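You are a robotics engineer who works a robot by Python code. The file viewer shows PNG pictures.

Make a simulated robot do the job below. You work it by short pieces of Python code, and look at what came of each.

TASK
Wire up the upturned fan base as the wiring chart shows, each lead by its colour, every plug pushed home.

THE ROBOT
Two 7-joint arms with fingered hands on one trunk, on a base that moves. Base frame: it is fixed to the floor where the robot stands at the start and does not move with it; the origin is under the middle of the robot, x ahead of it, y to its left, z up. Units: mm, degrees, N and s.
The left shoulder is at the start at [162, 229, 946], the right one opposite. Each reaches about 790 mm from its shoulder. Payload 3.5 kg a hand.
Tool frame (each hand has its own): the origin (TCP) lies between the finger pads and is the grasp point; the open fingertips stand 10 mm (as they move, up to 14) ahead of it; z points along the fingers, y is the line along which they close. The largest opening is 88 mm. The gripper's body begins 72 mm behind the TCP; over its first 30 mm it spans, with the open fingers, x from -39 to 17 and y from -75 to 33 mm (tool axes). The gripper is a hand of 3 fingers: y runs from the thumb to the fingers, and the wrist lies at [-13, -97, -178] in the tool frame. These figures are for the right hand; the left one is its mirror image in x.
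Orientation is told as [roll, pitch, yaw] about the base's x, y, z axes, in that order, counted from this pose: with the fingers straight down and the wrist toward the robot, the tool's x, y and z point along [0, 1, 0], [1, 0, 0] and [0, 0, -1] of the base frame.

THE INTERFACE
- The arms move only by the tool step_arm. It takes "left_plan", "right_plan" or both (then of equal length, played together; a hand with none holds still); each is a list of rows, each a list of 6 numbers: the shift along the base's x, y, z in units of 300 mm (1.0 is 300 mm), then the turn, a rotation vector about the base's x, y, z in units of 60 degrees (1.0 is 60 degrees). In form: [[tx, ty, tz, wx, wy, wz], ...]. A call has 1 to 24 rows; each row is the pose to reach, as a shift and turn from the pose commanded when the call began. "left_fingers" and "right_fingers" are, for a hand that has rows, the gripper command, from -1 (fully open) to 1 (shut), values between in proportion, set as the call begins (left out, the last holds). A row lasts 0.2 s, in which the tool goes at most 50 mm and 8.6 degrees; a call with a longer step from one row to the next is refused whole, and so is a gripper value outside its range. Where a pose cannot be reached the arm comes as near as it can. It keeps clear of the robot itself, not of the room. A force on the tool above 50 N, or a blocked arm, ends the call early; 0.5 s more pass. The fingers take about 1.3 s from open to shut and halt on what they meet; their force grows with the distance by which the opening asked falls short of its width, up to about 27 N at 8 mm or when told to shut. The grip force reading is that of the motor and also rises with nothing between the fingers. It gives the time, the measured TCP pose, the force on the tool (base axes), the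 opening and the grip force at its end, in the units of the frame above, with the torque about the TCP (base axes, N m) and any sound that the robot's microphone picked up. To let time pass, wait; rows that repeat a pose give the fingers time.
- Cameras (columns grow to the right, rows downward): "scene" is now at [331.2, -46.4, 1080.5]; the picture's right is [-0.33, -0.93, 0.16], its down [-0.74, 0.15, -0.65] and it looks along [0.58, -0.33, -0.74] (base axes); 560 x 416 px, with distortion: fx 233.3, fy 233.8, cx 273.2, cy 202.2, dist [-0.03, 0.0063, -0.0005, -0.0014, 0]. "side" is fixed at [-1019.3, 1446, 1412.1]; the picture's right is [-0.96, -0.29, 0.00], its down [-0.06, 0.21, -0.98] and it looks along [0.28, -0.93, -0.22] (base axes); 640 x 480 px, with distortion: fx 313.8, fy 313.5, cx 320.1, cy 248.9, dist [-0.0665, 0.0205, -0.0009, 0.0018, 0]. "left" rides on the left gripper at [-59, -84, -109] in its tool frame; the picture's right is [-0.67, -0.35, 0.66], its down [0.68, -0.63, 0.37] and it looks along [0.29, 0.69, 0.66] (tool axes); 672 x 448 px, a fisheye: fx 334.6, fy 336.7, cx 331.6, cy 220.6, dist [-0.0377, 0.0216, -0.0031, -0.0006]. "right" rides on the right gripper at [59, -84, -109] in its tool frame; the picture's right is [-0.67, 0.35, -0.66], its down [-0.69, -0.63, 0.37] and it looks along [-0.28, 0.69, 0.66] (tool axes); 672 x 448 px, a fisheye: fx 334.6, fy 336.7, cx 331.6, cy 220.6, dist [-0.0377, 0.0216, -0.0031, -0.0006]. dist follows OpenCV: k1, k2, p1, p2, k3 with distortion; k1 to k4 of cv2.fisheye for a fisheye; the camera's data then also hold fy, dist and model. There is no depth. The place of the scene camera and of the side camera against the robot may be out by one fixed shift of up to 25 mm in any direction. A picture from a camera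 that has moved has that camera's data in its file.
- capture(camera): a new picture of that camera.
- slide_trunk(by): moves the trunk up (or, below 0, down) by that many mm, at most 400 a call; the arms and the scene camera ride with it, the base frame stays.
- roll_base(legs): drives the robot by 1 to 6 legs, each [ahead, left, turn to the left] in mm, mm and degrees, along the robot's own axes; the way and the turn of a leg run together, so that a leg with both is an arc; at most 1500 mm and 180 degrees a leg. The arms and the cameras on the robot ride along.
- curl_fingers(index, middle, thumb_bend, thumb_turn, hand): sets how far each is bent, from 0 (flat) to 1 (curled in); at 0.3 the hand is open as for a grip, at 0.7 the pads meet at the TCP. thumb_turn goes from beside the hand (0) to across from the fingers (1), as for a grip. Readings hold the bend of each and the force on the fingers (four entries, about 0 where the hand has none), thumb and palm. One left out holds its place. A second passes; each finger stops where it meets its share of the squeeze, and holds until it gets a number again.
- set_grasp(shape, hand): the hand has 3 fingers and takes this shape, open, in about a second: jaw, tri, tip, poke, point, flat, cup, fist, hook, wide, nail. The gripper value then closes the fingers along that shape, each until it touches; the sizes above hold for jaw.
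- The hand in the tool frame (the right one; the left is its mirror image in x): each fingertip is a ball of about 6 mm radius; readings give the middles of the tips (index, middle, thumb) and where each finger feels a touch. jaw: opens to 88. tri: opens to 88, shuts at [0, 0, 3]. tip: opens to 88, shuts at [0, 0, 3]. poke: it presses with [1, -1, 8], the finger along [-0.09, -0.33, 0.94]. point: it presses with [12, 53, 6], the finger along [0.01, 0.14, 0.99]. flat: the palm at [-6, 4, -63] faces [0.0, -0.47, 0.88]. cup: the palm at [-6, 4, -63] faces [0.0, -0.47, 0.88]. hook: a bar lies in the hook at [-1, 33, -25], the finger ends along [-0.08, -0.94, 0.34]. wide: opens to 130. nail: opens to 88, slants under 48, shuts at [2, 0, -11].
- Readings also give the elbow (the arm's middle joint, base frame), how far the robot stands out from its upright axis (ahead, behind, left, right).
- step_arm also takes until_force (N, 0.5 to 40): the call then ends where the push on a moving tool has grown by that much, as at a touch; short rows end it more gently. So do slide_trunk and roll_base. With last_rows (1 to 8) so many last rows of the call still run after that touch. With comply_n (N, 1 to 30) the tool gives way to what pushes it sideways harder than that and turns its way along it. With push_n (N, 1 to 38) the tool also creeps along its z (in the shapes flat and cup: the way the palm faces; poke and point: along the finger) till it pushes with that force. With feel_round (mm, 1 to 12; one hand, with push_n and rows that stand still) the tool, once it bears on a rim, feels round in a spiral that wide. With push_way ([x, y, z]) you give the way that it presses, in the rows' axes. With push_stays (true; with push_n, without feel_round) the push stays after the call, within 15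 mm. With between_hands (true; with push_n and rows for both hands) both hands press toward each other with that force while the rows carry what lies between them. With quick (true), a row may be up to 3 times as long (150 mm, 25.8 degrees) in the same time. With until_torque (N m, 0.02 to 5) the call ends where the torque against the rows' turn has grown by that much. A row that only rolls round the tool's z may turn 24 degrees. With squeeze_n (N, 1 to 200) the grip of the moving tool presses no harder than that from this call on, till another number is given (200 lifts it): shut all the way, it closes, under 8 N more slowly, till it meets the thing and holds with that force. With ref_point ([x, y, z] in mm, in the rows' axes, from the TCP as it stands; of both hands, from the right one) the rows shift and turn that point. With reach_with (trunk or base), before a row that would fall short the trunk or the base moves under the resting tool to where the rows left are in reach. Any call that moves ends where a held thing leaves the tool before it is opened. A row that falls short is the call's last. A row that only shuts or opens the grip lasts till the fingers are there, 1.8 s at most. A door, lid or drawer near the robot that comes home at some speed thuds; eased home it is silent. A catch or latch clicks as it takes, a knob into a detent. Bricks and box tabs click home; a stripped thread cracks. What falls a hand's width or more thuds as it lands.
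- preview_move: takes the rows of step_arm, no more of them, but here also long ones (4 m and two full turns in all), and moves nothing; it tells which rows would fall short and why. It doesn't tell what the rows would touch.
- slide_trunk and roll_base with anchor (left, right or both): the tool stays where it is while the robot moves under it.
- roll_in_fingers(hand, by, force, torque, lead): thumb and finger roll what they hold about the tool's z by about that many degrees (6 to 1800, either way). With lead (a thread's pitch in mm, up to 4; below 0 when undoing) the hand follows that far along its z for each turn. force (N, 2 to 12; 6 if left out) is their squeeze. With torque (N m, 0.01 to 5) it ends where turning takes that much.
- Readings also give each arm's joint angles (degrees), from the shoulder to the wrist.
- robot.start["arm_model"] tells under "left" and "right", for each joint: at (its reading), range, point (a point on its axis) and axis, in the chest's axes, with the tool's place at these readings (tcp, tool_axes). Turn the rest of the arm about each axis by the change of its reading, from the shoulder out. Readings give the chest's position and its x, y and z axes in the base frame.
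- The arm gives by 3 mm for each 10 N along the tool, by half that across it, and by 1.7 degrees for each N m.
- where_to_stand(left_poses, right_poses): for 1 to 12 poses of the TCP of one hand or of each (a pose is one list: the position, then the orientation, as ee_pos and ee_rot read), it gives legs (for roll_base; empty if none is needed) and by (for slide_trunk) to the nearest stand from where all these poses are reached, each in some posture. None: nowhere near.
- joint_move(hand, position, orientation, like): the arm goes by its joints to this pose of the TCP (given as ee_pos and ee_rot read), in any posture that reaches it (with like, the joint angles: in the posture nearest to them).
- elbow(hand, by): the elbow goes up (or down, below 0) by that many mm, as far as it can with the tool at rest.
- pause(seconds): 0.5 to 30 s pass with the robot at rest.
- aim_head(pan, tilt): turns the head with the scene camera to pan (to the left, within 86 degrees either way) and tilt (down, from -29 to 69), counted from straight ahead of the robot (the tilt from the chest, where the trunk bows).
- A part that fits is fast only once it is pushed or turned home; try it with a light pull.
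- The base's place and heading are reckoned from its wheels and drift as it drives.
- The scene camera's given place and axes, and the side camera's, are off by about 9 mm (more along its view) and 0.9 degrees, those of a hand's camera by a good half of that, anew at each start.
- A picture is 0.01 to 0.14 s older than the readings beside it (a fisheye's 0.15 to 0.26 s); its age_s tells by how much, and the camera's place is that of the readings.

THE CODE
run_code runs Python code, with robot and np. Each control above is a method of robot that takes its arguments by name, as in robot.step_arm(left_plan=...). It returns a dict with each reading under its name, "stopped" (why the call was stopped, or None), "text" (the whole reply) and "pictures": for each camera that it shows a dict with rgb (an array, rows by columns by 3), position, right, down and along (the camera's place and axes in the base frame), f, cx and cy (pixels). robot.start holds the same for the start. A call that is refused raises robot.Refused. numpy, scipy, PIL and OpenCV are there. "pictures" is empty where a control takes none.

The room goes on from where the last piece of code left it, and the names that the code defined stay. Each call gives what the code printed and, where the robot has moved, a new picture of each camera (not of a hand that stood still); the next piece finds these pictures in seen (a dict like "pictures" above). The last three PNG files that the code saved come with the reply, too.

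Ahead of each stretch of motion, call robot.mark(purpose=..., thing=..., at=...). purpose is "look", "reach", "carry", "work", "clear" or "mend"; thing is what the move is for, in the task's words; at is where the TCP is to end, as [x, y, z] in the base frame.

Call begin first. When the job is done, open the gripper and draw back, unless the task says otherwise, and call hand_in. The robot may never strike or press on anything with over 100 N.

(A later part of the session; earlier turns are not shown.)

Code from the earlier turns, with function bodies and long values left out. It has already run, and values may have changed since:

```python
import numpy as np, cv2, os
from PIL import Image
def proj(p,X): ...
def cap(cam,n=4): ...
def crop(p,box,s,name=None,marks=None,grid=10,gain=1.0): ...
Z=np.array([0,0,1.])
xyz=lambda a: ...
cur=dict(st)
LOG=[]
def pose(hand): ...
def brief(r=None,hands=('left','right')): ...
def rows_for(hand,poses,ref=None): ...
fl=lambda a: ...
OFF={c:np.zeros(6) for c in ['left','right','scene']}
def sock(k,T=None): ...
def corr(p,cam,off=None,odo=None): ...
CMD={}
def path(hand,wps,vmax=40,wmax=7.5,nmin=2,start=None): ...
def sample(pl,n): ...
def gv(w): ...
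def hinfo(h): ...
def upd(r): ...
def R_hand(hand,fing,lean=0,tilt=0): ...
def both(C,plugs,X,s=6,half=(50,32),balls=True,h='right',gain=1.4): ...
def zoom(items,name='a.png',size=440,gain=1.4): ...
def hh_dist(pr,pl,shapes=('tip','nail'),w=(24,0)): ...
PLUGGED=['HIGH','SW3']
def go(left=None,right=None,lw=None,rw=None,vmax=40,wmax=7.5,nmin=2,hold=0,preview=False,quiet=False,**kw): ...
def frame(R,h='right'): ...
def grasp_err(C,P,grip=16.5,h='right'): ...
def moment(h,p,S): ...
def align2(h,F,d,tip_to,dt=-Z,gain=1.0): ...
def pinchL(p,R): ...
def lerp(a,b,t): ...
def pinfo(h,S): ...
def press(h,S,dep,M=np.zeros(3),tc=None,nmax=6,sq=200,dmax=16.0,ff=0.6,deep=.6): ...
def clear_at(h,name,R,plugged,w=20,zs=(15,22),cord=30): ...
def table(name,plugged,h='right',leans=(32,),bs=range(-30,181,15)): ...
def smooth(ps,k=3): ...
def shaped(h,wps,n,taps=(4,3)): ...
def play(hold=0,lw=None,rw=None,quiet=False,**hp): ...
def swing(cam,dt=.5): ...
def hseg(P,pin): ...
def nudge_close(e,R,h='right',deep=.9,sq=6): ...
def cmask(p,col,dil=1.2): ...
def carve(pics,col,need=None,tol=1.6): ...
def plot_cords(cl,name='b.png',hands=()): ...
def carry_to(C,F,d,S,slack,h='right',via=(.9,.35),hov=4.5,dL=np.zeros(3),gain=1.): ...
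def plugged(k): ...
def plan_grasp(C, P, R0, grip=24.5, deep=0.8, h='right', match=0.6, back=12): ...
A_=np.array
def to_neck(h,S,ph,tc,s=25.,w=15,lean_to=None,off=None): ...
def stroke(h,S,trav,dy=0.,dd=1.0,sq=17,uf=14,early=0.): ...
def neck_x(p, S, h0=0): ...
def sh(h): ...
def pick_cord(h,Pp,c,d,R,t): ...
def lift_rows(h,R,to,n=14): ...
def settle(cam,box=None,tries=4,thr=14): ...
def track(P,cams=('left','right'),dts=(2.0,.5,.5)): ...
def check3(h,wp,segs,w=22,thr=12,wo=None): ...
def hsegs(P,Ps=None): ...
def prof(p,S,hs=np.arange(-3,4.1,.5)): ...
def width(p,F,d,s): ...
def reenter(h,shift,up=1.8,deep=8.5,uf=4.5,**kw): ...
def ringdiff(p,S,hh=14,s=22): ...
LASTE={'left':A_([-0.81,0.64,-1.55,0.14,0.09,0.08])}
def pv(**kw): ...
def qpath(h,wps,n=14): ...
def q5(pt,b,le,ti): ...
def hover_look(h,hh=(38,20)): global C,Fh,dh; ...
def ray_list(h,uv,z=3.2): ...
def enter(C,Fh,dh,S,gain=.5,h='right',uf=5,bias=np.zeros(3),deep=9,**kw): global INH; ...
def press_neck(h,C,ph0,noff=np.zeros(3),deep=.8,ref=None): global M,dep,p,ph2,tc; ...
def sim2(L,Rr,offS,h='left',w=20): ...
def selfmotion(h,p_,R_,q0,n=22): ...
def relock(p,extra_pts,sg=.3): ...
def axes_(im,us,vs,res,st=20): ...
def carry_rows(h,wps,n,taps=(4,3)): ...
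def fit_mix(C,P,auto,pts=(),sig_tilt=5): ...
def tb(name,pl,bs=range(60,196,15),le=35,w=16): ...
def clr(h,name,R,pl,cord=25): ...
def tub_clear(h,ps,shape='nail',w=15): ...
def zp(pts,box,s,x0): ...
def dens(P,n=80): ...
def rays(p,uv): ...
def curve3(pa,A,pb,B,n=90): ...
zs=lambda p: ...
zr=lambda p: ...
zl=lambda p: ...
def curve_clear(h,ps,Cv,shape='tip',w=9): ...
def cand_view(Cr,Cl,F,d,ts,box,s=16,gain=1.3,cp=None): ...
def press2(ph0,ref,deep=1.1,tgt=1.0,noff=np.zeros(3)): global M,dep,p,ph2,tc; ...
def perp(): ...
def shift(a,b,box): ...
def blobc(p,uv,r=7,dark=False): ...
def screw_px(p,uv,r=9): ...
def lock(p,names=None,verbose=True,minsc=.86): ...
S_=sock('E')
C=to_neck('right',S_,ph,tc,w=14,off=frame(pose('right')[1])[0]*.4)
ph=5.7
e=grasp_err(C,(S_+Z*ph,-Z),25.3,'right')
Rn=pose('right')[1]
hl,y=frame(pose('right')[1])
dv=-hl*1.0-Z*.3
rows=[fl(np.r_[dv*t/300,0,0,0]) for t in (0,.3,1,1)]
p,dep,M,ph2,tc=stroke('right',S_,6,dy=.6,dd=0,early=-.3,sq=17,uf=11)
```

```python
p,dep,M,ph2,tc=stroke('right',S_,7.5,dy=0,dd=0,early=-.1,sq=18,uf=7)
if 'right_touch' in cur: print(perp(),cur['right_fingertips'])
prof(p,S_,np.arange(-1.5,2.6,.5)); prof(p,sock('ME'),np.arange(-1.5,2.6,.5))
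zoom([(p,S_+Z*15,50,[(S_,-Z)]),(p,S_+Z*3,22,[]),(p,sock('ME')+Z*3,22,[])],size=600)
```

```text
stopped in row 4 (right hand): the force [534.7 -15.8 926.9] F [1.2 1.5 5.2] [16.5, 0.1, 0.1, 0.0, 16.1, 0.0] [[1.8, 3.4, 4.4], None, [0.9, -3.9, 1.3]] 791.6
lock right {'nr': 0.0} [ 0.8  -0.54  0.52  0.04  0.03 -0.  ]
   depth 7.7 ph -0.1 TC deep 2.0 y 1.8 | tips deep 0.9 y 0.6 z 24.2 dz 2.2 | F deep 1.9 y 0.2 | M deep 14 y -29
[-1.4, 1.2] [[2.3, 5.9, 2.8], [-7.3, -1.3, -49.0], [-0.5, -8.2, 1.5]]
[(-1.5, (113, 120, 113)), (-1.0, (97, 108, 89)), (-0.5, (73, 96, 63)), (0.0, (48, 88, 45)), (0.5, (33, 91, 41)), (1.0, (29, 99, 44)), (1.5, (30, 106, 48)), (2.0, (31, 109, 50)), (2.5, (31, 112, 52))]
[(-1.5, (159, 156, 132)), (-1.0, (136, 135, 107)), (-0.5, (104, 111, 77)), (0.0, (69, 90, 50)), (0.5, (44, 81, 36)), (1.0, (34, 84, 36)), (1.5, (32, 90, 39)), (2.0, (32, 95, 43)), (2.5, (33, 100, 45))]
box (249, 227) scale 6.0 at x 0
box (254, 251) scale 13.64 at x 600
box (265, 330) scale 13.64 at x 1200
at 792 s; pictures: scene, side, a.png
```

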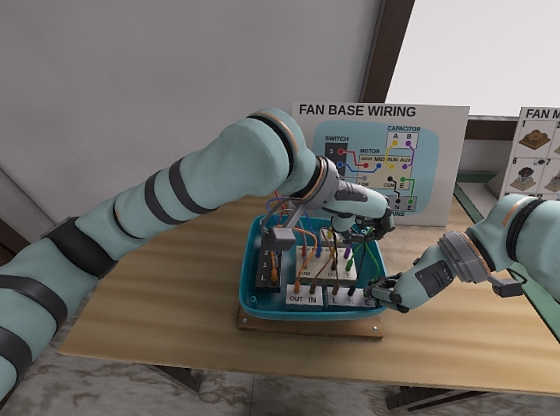

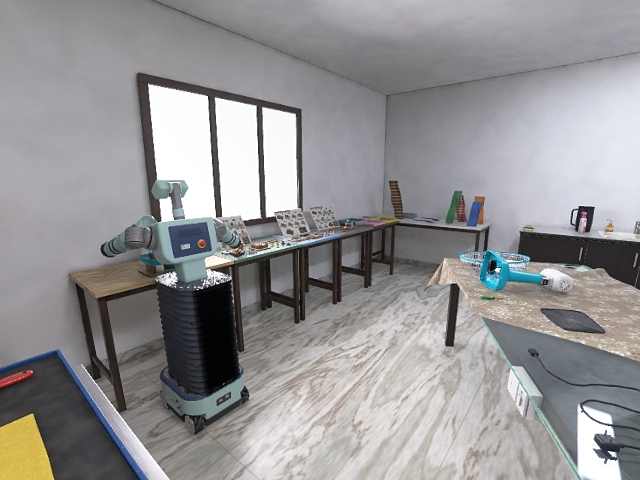

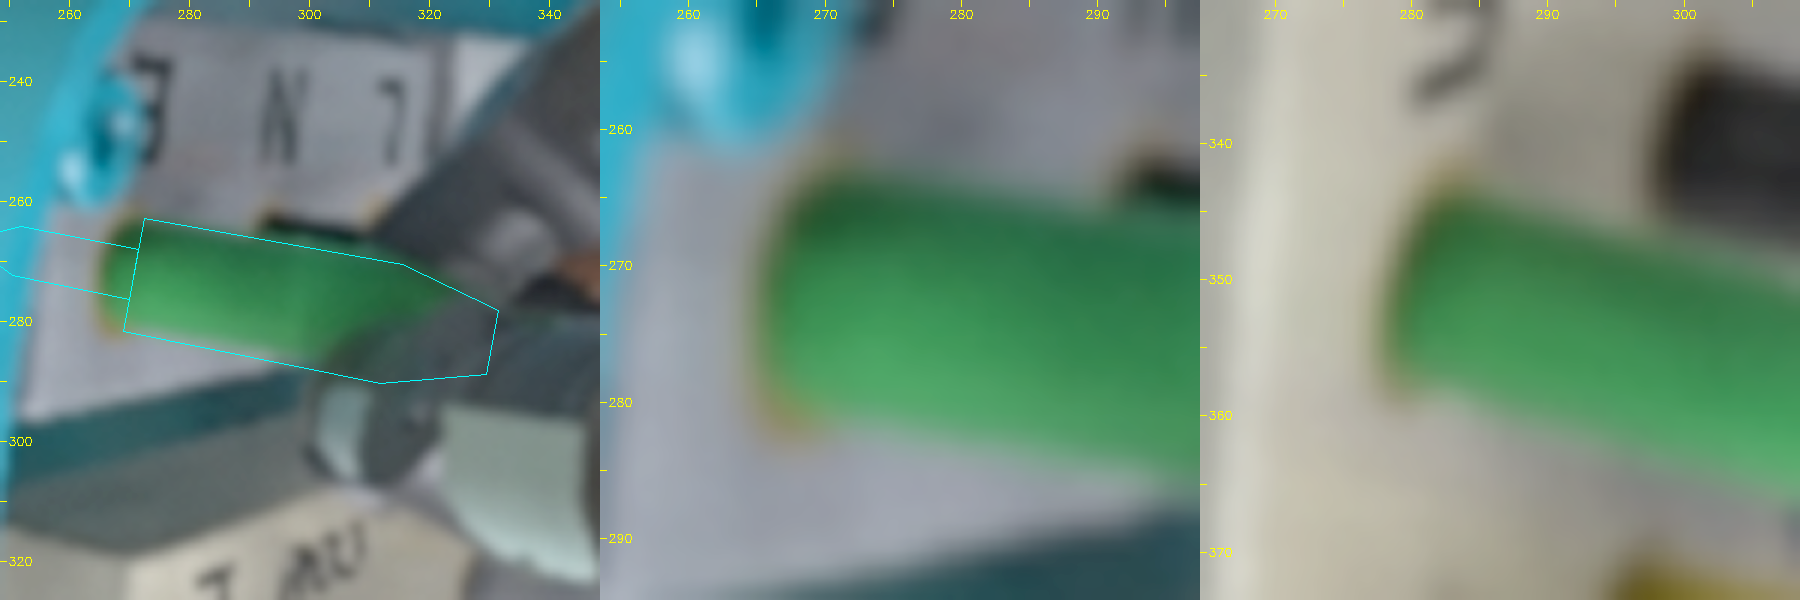

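```python
print([k for k in cur if 'sound' in k or 'heard' in k],[l for l in cur['text'].split('\n') if 'sound' in l or 'click' in l])
robot.mark(purpose='work',thing='light pull on the green plug in the mains socket E',at=fl(pose('right')[0]+Z*2))
f0=cur['right_force'][2]
r=upd(robot.step_arm(right_plan=[[0,0,z/300,0,0,0] for z in (1,2,2.8,3.4,3.4,3.4)],until_force=3.0)); CMD.pop('right',None)
brief(r,['right']); hinfo('right'); print(cur.get('right_mean force'))
p=lock(corr(cap('right',4),'right')); prof(p,S_,np.arange(-1.5,2.6,.5))
zoom([(p,S_+Z*15,50,[(S_,-Z)]),(p,S_+Z*3,22,[])],size=600)
```

```text
['heard'] []
right uvz [535.6 -15.1 928.3] rot [-37.5, -2.0, 112.1] F [2.  2.5 0.2] w 2.3 gf 18.0 q [ 36.  56. -15. 127. 131. -90. -62.] el [ 365. -354.  959.]
{'grip_width': 2.3, 'grip_force': 18.0, 'finger forces': [14.0, 0.1, 0.1, 0.1, 14.5, 0.0], 'fingertips': [[2.3, 5.9, 2.8], [-7.3, -1.3, -49.0], [0.8, -7.1, 2.2]], 'touch': [[2.9, 4.3, 2.4], None, [1.4, -4.2, 2.0]]}
[2.54, 1.6, -0.05]
lock right {'nr': 0.0} [ 0.28 -1.31  0.05  0.05  0.02  0.  ]
[(-1.5, (113, 119, 115)), (-1.0, (95, 105, 90)), (-0.5, (69, 88, 61)), (0.0, (46, 83, 45)), (0.5, (34, 87, 41)), (1.0, (29, 93, 42)), (1.5, (28, 99, 45)), (2.0, (29, 104, 48)), (2.5, (30, 106, 50))]
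box (246, 225) scale 6.0 at x 0
box (252, 249) scale 13.64 at x 600
at 793 s; pictures: scene, side, a.png
```

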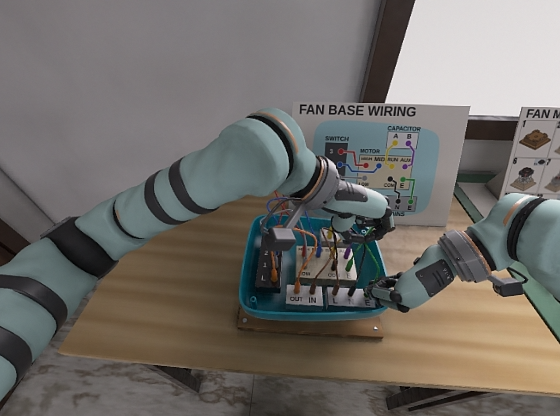

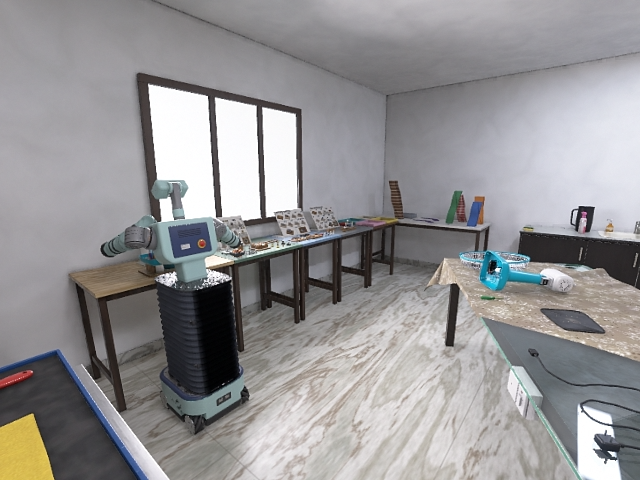

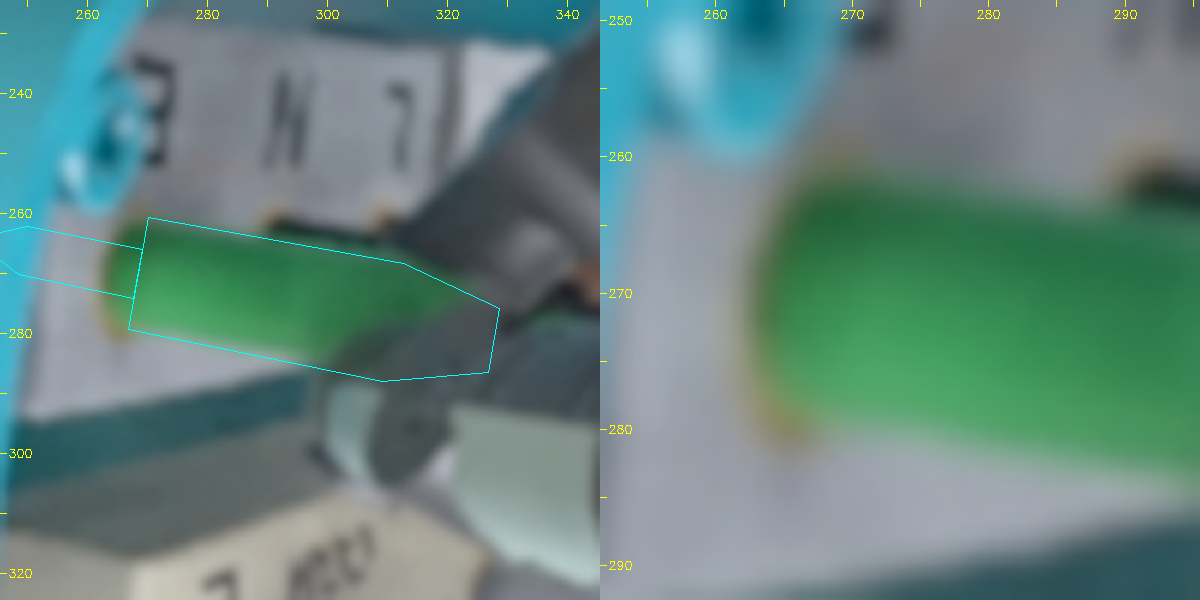

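```python
print(cur['heard']); plugged('E')
pL,RL=CMD.get('left') or pose('left'); pR,RR=pose('right'); hl,y=frame(RR)
RW=R_hand('right',130,34); pW=xyz([520,-105,990])
wL1=[(pL+Z*30,RL),(pL+Z*84+xyz([0,12,0]),R_hand('left',-82,0,14))]
rowsL=[(pL,RL)]*2+sample(path('left',wL1,vmax=18),7)
wR1=[(pR+Z*10+hl*3,RR),(pR+Z*24+hl*24,RR),(pW,RW)]
rowsR=[(pR,RR)]*2+sample(path('right',wR1),10)
ll=rowsL+[rowsL[-1]]*(len(rowsR)-len(rowsL))
print(min(hh_dist(a,b,('tip','nail'),(17,20)) for a,b in zip(rowsR,ll)))
t_=robot.preview_move(left_plan=rows_for('left',ll,(pL,RL)),right_plan=rows_for('right',rowsR,(pR,RR)))['text'].split('\n')[0]; print(t_); assert 'every row' in t_
robot.mark(purpose='clear',thing='green lead',at=fl(pW))
r=play(left=rowsL,right=rowsR,lw=22,rw=18,squeeze_n=6)
CF=dict(right=lock(corr(cap('right',8),'right')),left=corr(cap('left',8),'left'),scene=corr(cap('scene',8),'scene',OFF['scene']+LASTE['scene']))
```

```text
snap
(np.float64(28.3), 'wrist', 'ix0')
every row is in reach
left 12 max step 15 mm 0.8 deg
right 12 max step 14 mm 1.1 deg
left uvz [ 565.3   17.5 1085.9] rot [0.2, -14.4, -105.0] F [ 0.5 -0.3 -0.4] w 21.8 gf 0.1 q [ 88.  33. -40. 108. 108. -82.  31.] el [ 527.  406. 1093.]
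right uvz [ 519.  -106.9  990.7] rot [-34.1, 0.1, 107.1] F [-0.   0.9  0.5] w 19.6 gf 0.0 q [ 27.  74.   3. 128. 150. -93. -63.] el [ 311. -410. 1031.]
lock right {'nr': 0.1, 'fr': 0.1} [ 0.31 -0.45  3.12  0.06  0.04  0.01]
at 797 s; pictures: scene, right, left, side
```

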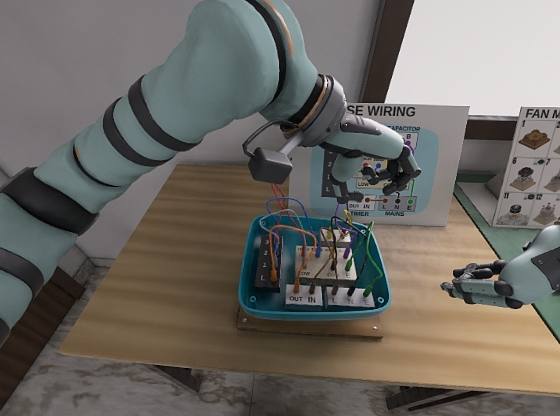

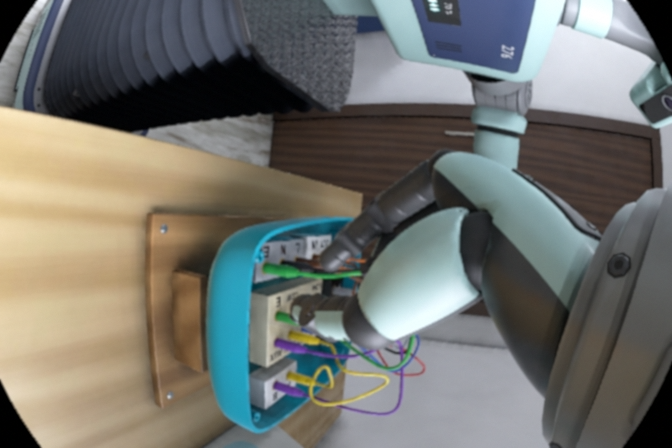

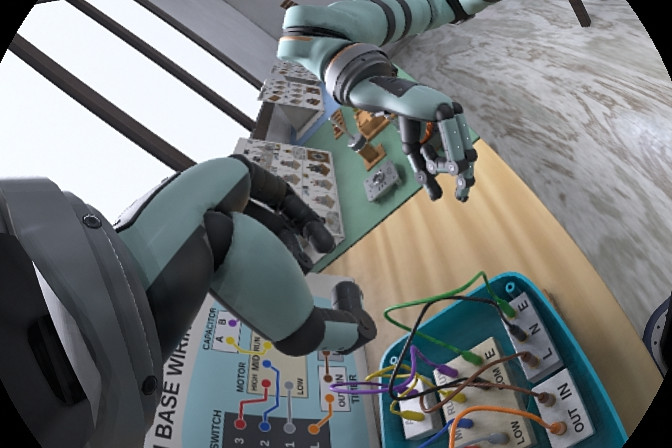

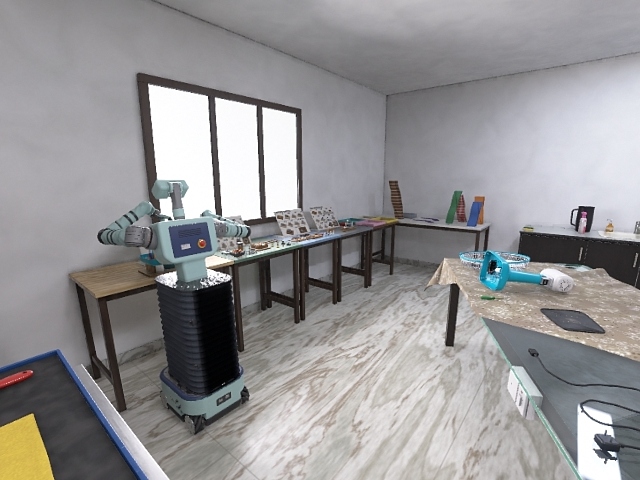

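```python
print(len(LOG),[(i,[l for l in t.split('\n') if 'snap' in l or 'heard' in l]) for i,t in enumerate(LOG) if 'snap' in t or 'heard' in t])
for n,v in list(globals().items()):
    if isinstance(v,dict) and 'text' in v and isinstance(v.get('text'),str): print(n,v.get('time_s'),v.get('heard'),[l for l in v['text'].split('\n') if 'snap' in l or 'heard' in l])
print(list(cur.keys()))
```

```text
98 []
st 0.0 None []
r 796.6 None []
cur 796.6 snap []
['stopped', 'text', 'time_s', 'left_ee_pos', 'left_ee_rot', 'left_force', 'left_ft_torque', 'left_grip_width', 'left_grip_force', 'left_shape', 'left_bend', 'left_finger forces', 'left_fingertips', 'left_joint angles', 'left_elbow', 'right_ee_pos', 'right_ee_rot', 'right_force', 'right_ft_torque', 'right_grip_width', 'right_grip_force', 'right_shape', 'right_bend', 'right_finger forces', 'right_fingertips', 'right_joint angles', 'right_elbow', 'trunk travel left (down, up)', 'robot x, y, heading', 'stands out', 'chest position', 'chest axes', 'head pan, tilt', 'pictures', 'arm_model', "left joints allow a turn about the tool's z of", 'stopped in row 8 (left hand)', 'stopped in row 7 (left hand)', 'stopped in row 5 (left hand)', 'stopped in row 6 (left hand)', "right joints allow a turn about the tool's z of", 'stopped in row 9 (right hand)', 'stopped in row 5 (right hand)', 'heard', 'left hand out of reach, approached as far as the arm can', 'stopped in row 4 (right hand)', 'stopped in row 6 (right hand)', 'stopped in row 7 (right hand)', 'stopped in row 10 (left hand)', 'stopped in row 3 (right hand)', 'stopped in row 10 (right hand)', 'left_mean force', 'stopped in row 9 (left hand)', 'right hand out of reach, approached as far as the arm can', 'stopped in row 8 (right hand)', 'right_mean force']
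at 797 s; pictures: none, as the robot has not moved
```

```python
wL=[(xyz([565,200,1086]),R_hand('left',-84,0,12)),(xyz([575,305,990]),R_hand('left',-88,0,10))]
pW2=xyz([505,-160,1020]); wR=[(pW2,R_hand('right',118,28))]
t_=pv(left=wL,right=wR); print(t_); assert 'every row' in t_
print(tub_clear('left',wL[-1],'nail',60),tub_clear('right',wR[-1],'tip',60))
robot.mark(purpose='clear',thing='fan base',at=fl(wL[-1][0]))
r=go(left=wL,right=wR,lw=60,rw=60,vmax=34,hold=3)
CG=dict(right=lock(corr(cap('right',10),'right')),left=corr(cap('left',10),'left'),scene=corr(cap('scene',12),'scene',OFF['scene']+LASTE['scene']))
Image.fromarray(crop(CG['scene'],(225,95,475,335),5,gain=1.15,grid=50)).save('a.png')
zoom([(CG['left'],xyz([590,100,920]),85,[]),(CG['right'],xyz([590,40,920]),85,[])],name='b.png',size=900,gain=1.4)
```

```text
every row is in reach
(np.float64(105.3), 'ix1') (np.float64(120.5), 'ix2')
left uvz [574.5 306.1 989. ] rot [0.4, -10.0, -110.9] F [-0.  -0.4  0.1] w 60.0 gf 0.0 q [ 46.  66. -13. 114. 140. -96.  -9.] el [ 379.  594. 1022.]
right uvz [ 505.8 -159.9 1019.5] rot [-28.0, -0.3, 95.3] F [-0.3 -0.   0. ] w 58.6 gf 0.1 q [ 13.  83.  21. 126. 157. -95. -55.] el [ 262. -427. 1073.]
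lock right {'nr': 0.1, 'fr': 0.1} [ 1.01 -1.88  1.47  0.09  0.05 -0.01]
box (251, 89) scale 5.29 at x 0
box (246, 199) scale 5.29 at x 900
at 800 s; pictures: scene, right, left, side, a.png, b.png
```

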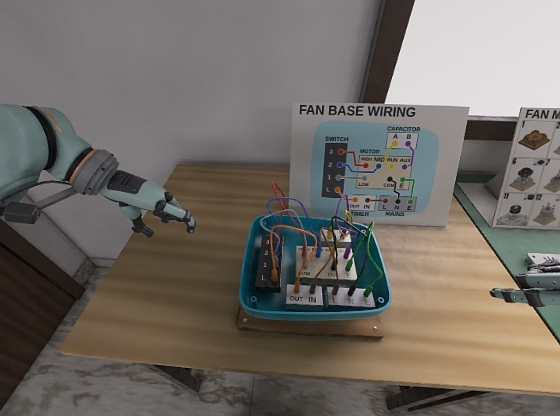

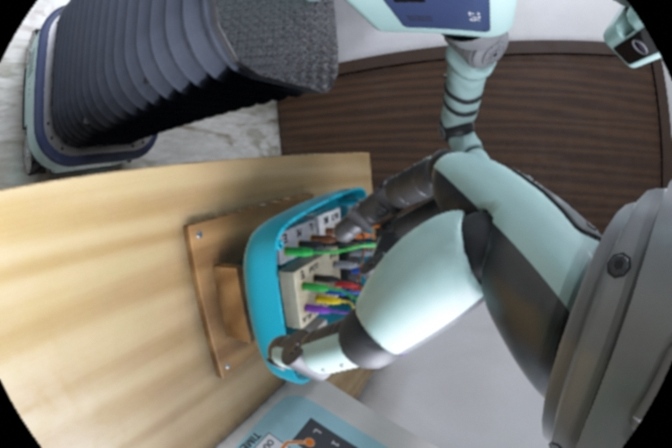

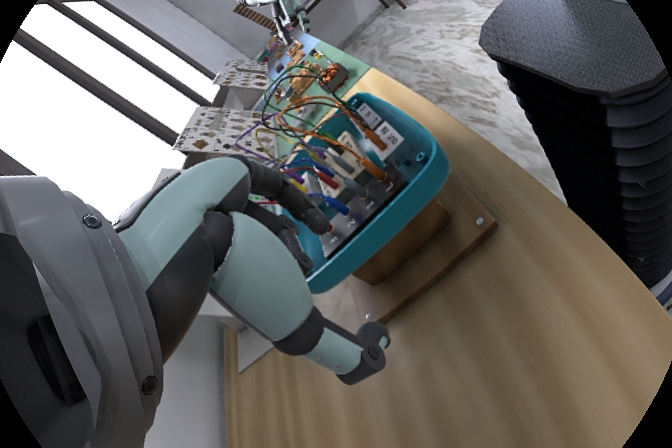

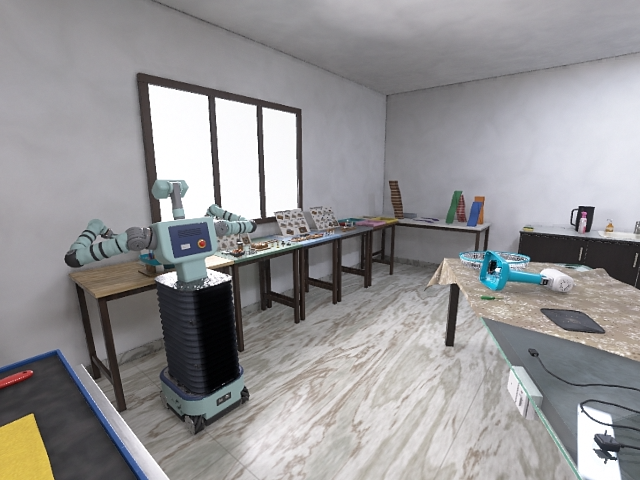

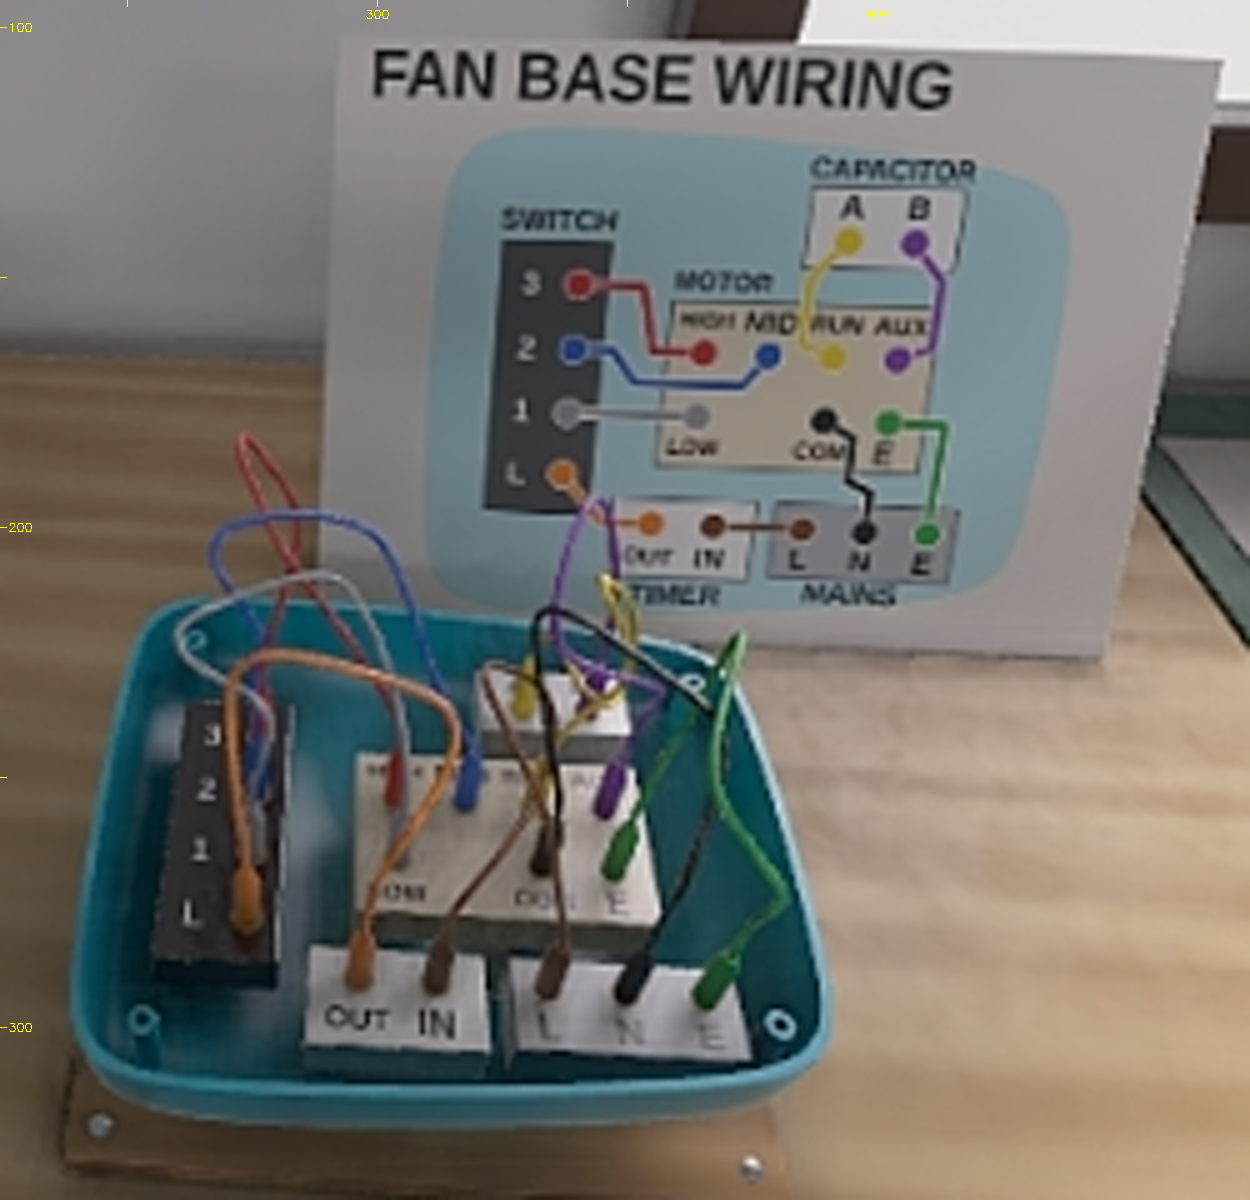

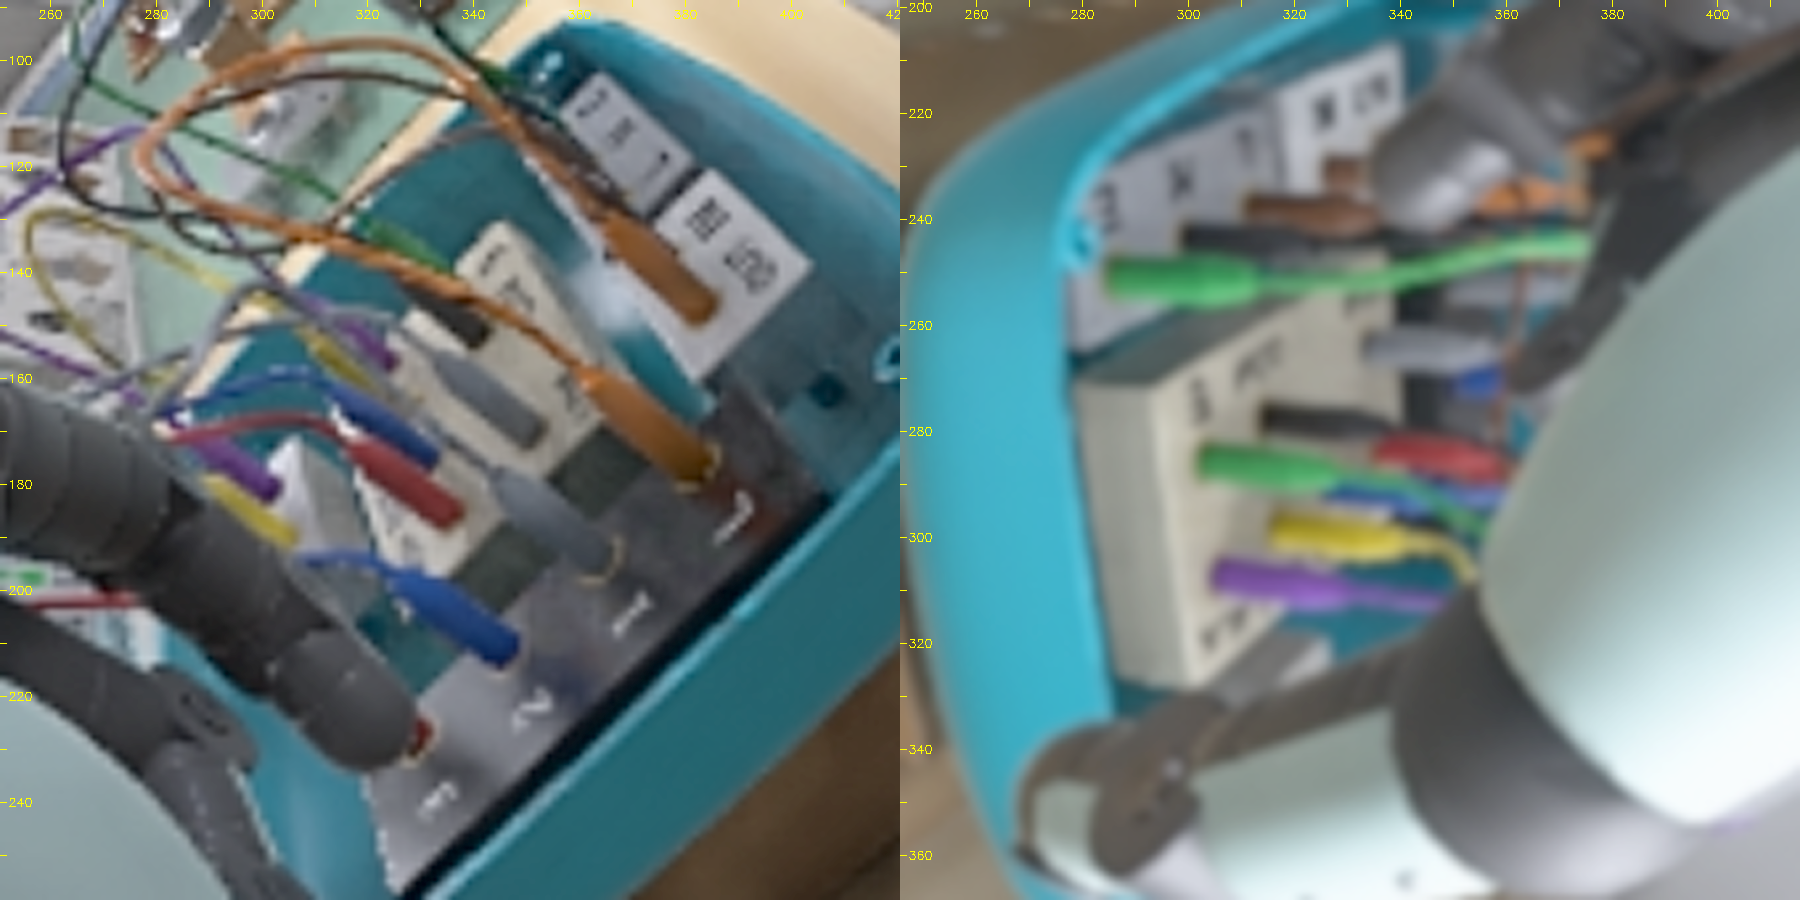

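```python
views={k:CG['left'] for k in ('SW3','SW2','SW1','SWL','OUT','LOW','HIGH','MID','A','B')}
views.update({k:CG['right'] for k in ('E','N','L','ME','COM','RUN','AUX')}); views['IN']=CF['left']
extra_v=[('A',CF['right']),('B',CF['right']),('MID',CF['left']),('IN',CG['right']),('OUT',CF['left']),('L',CF['left'])]
ims=[]
for k,q in list(views.items())+extra_v:
    S=sock(k); cc=proj(q,S+Z*3); hh=11; x0,y0=int(cc[0]-hh),int(cc[1]-hh)
    im=cv2.resize(np.clip(q['rgb'][y0:y0+2*hh,x0:x0+2*hh]*1.45,0,255).astype(np.uint8),(308,308),interpolation=cv2.INTER_CUBIC)
    cv2.putText(im,k+' '+q['cam'][0],(5,22),0,.7,(0,255,255),2); ims.append(im)
Image.fromarray(np.vstack([np.hstack(ims[i:i+6]) for i in range(0,24,6)])).save('a.png'); print(sorted(PLUGGED),len(PLUGGED))
```

```text
['A', 'AUX', 'B', 'COM', 'E', 'HIGH', 'IN', 'L', 'LOW', 'ME', 'MID', 'N', 'OUT', 'RUN', 'SW1', 'SW2', 'SW3', 'SWL'] 18
at 800 s; pictures: a.png
```

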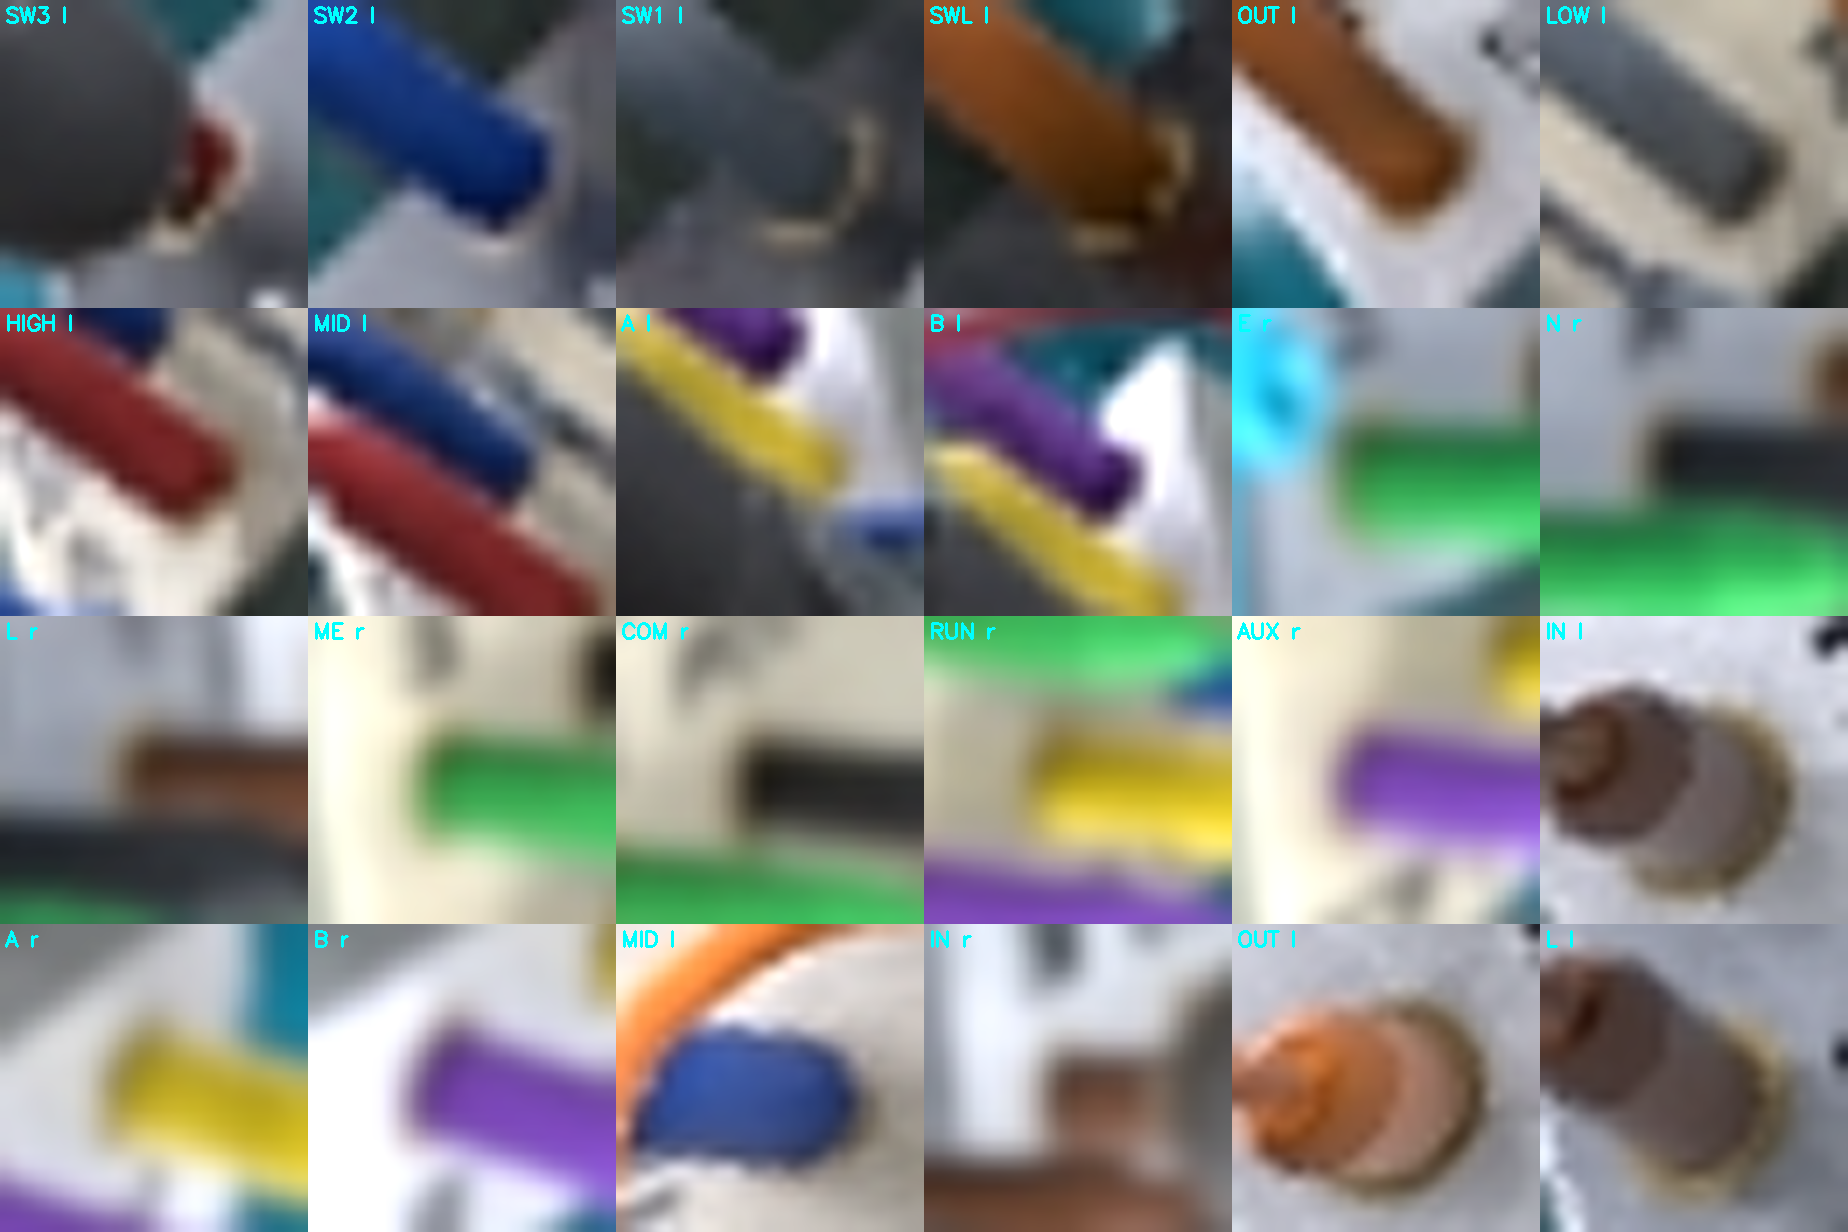

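Request:
hand_in()

```text
Handed in.
```

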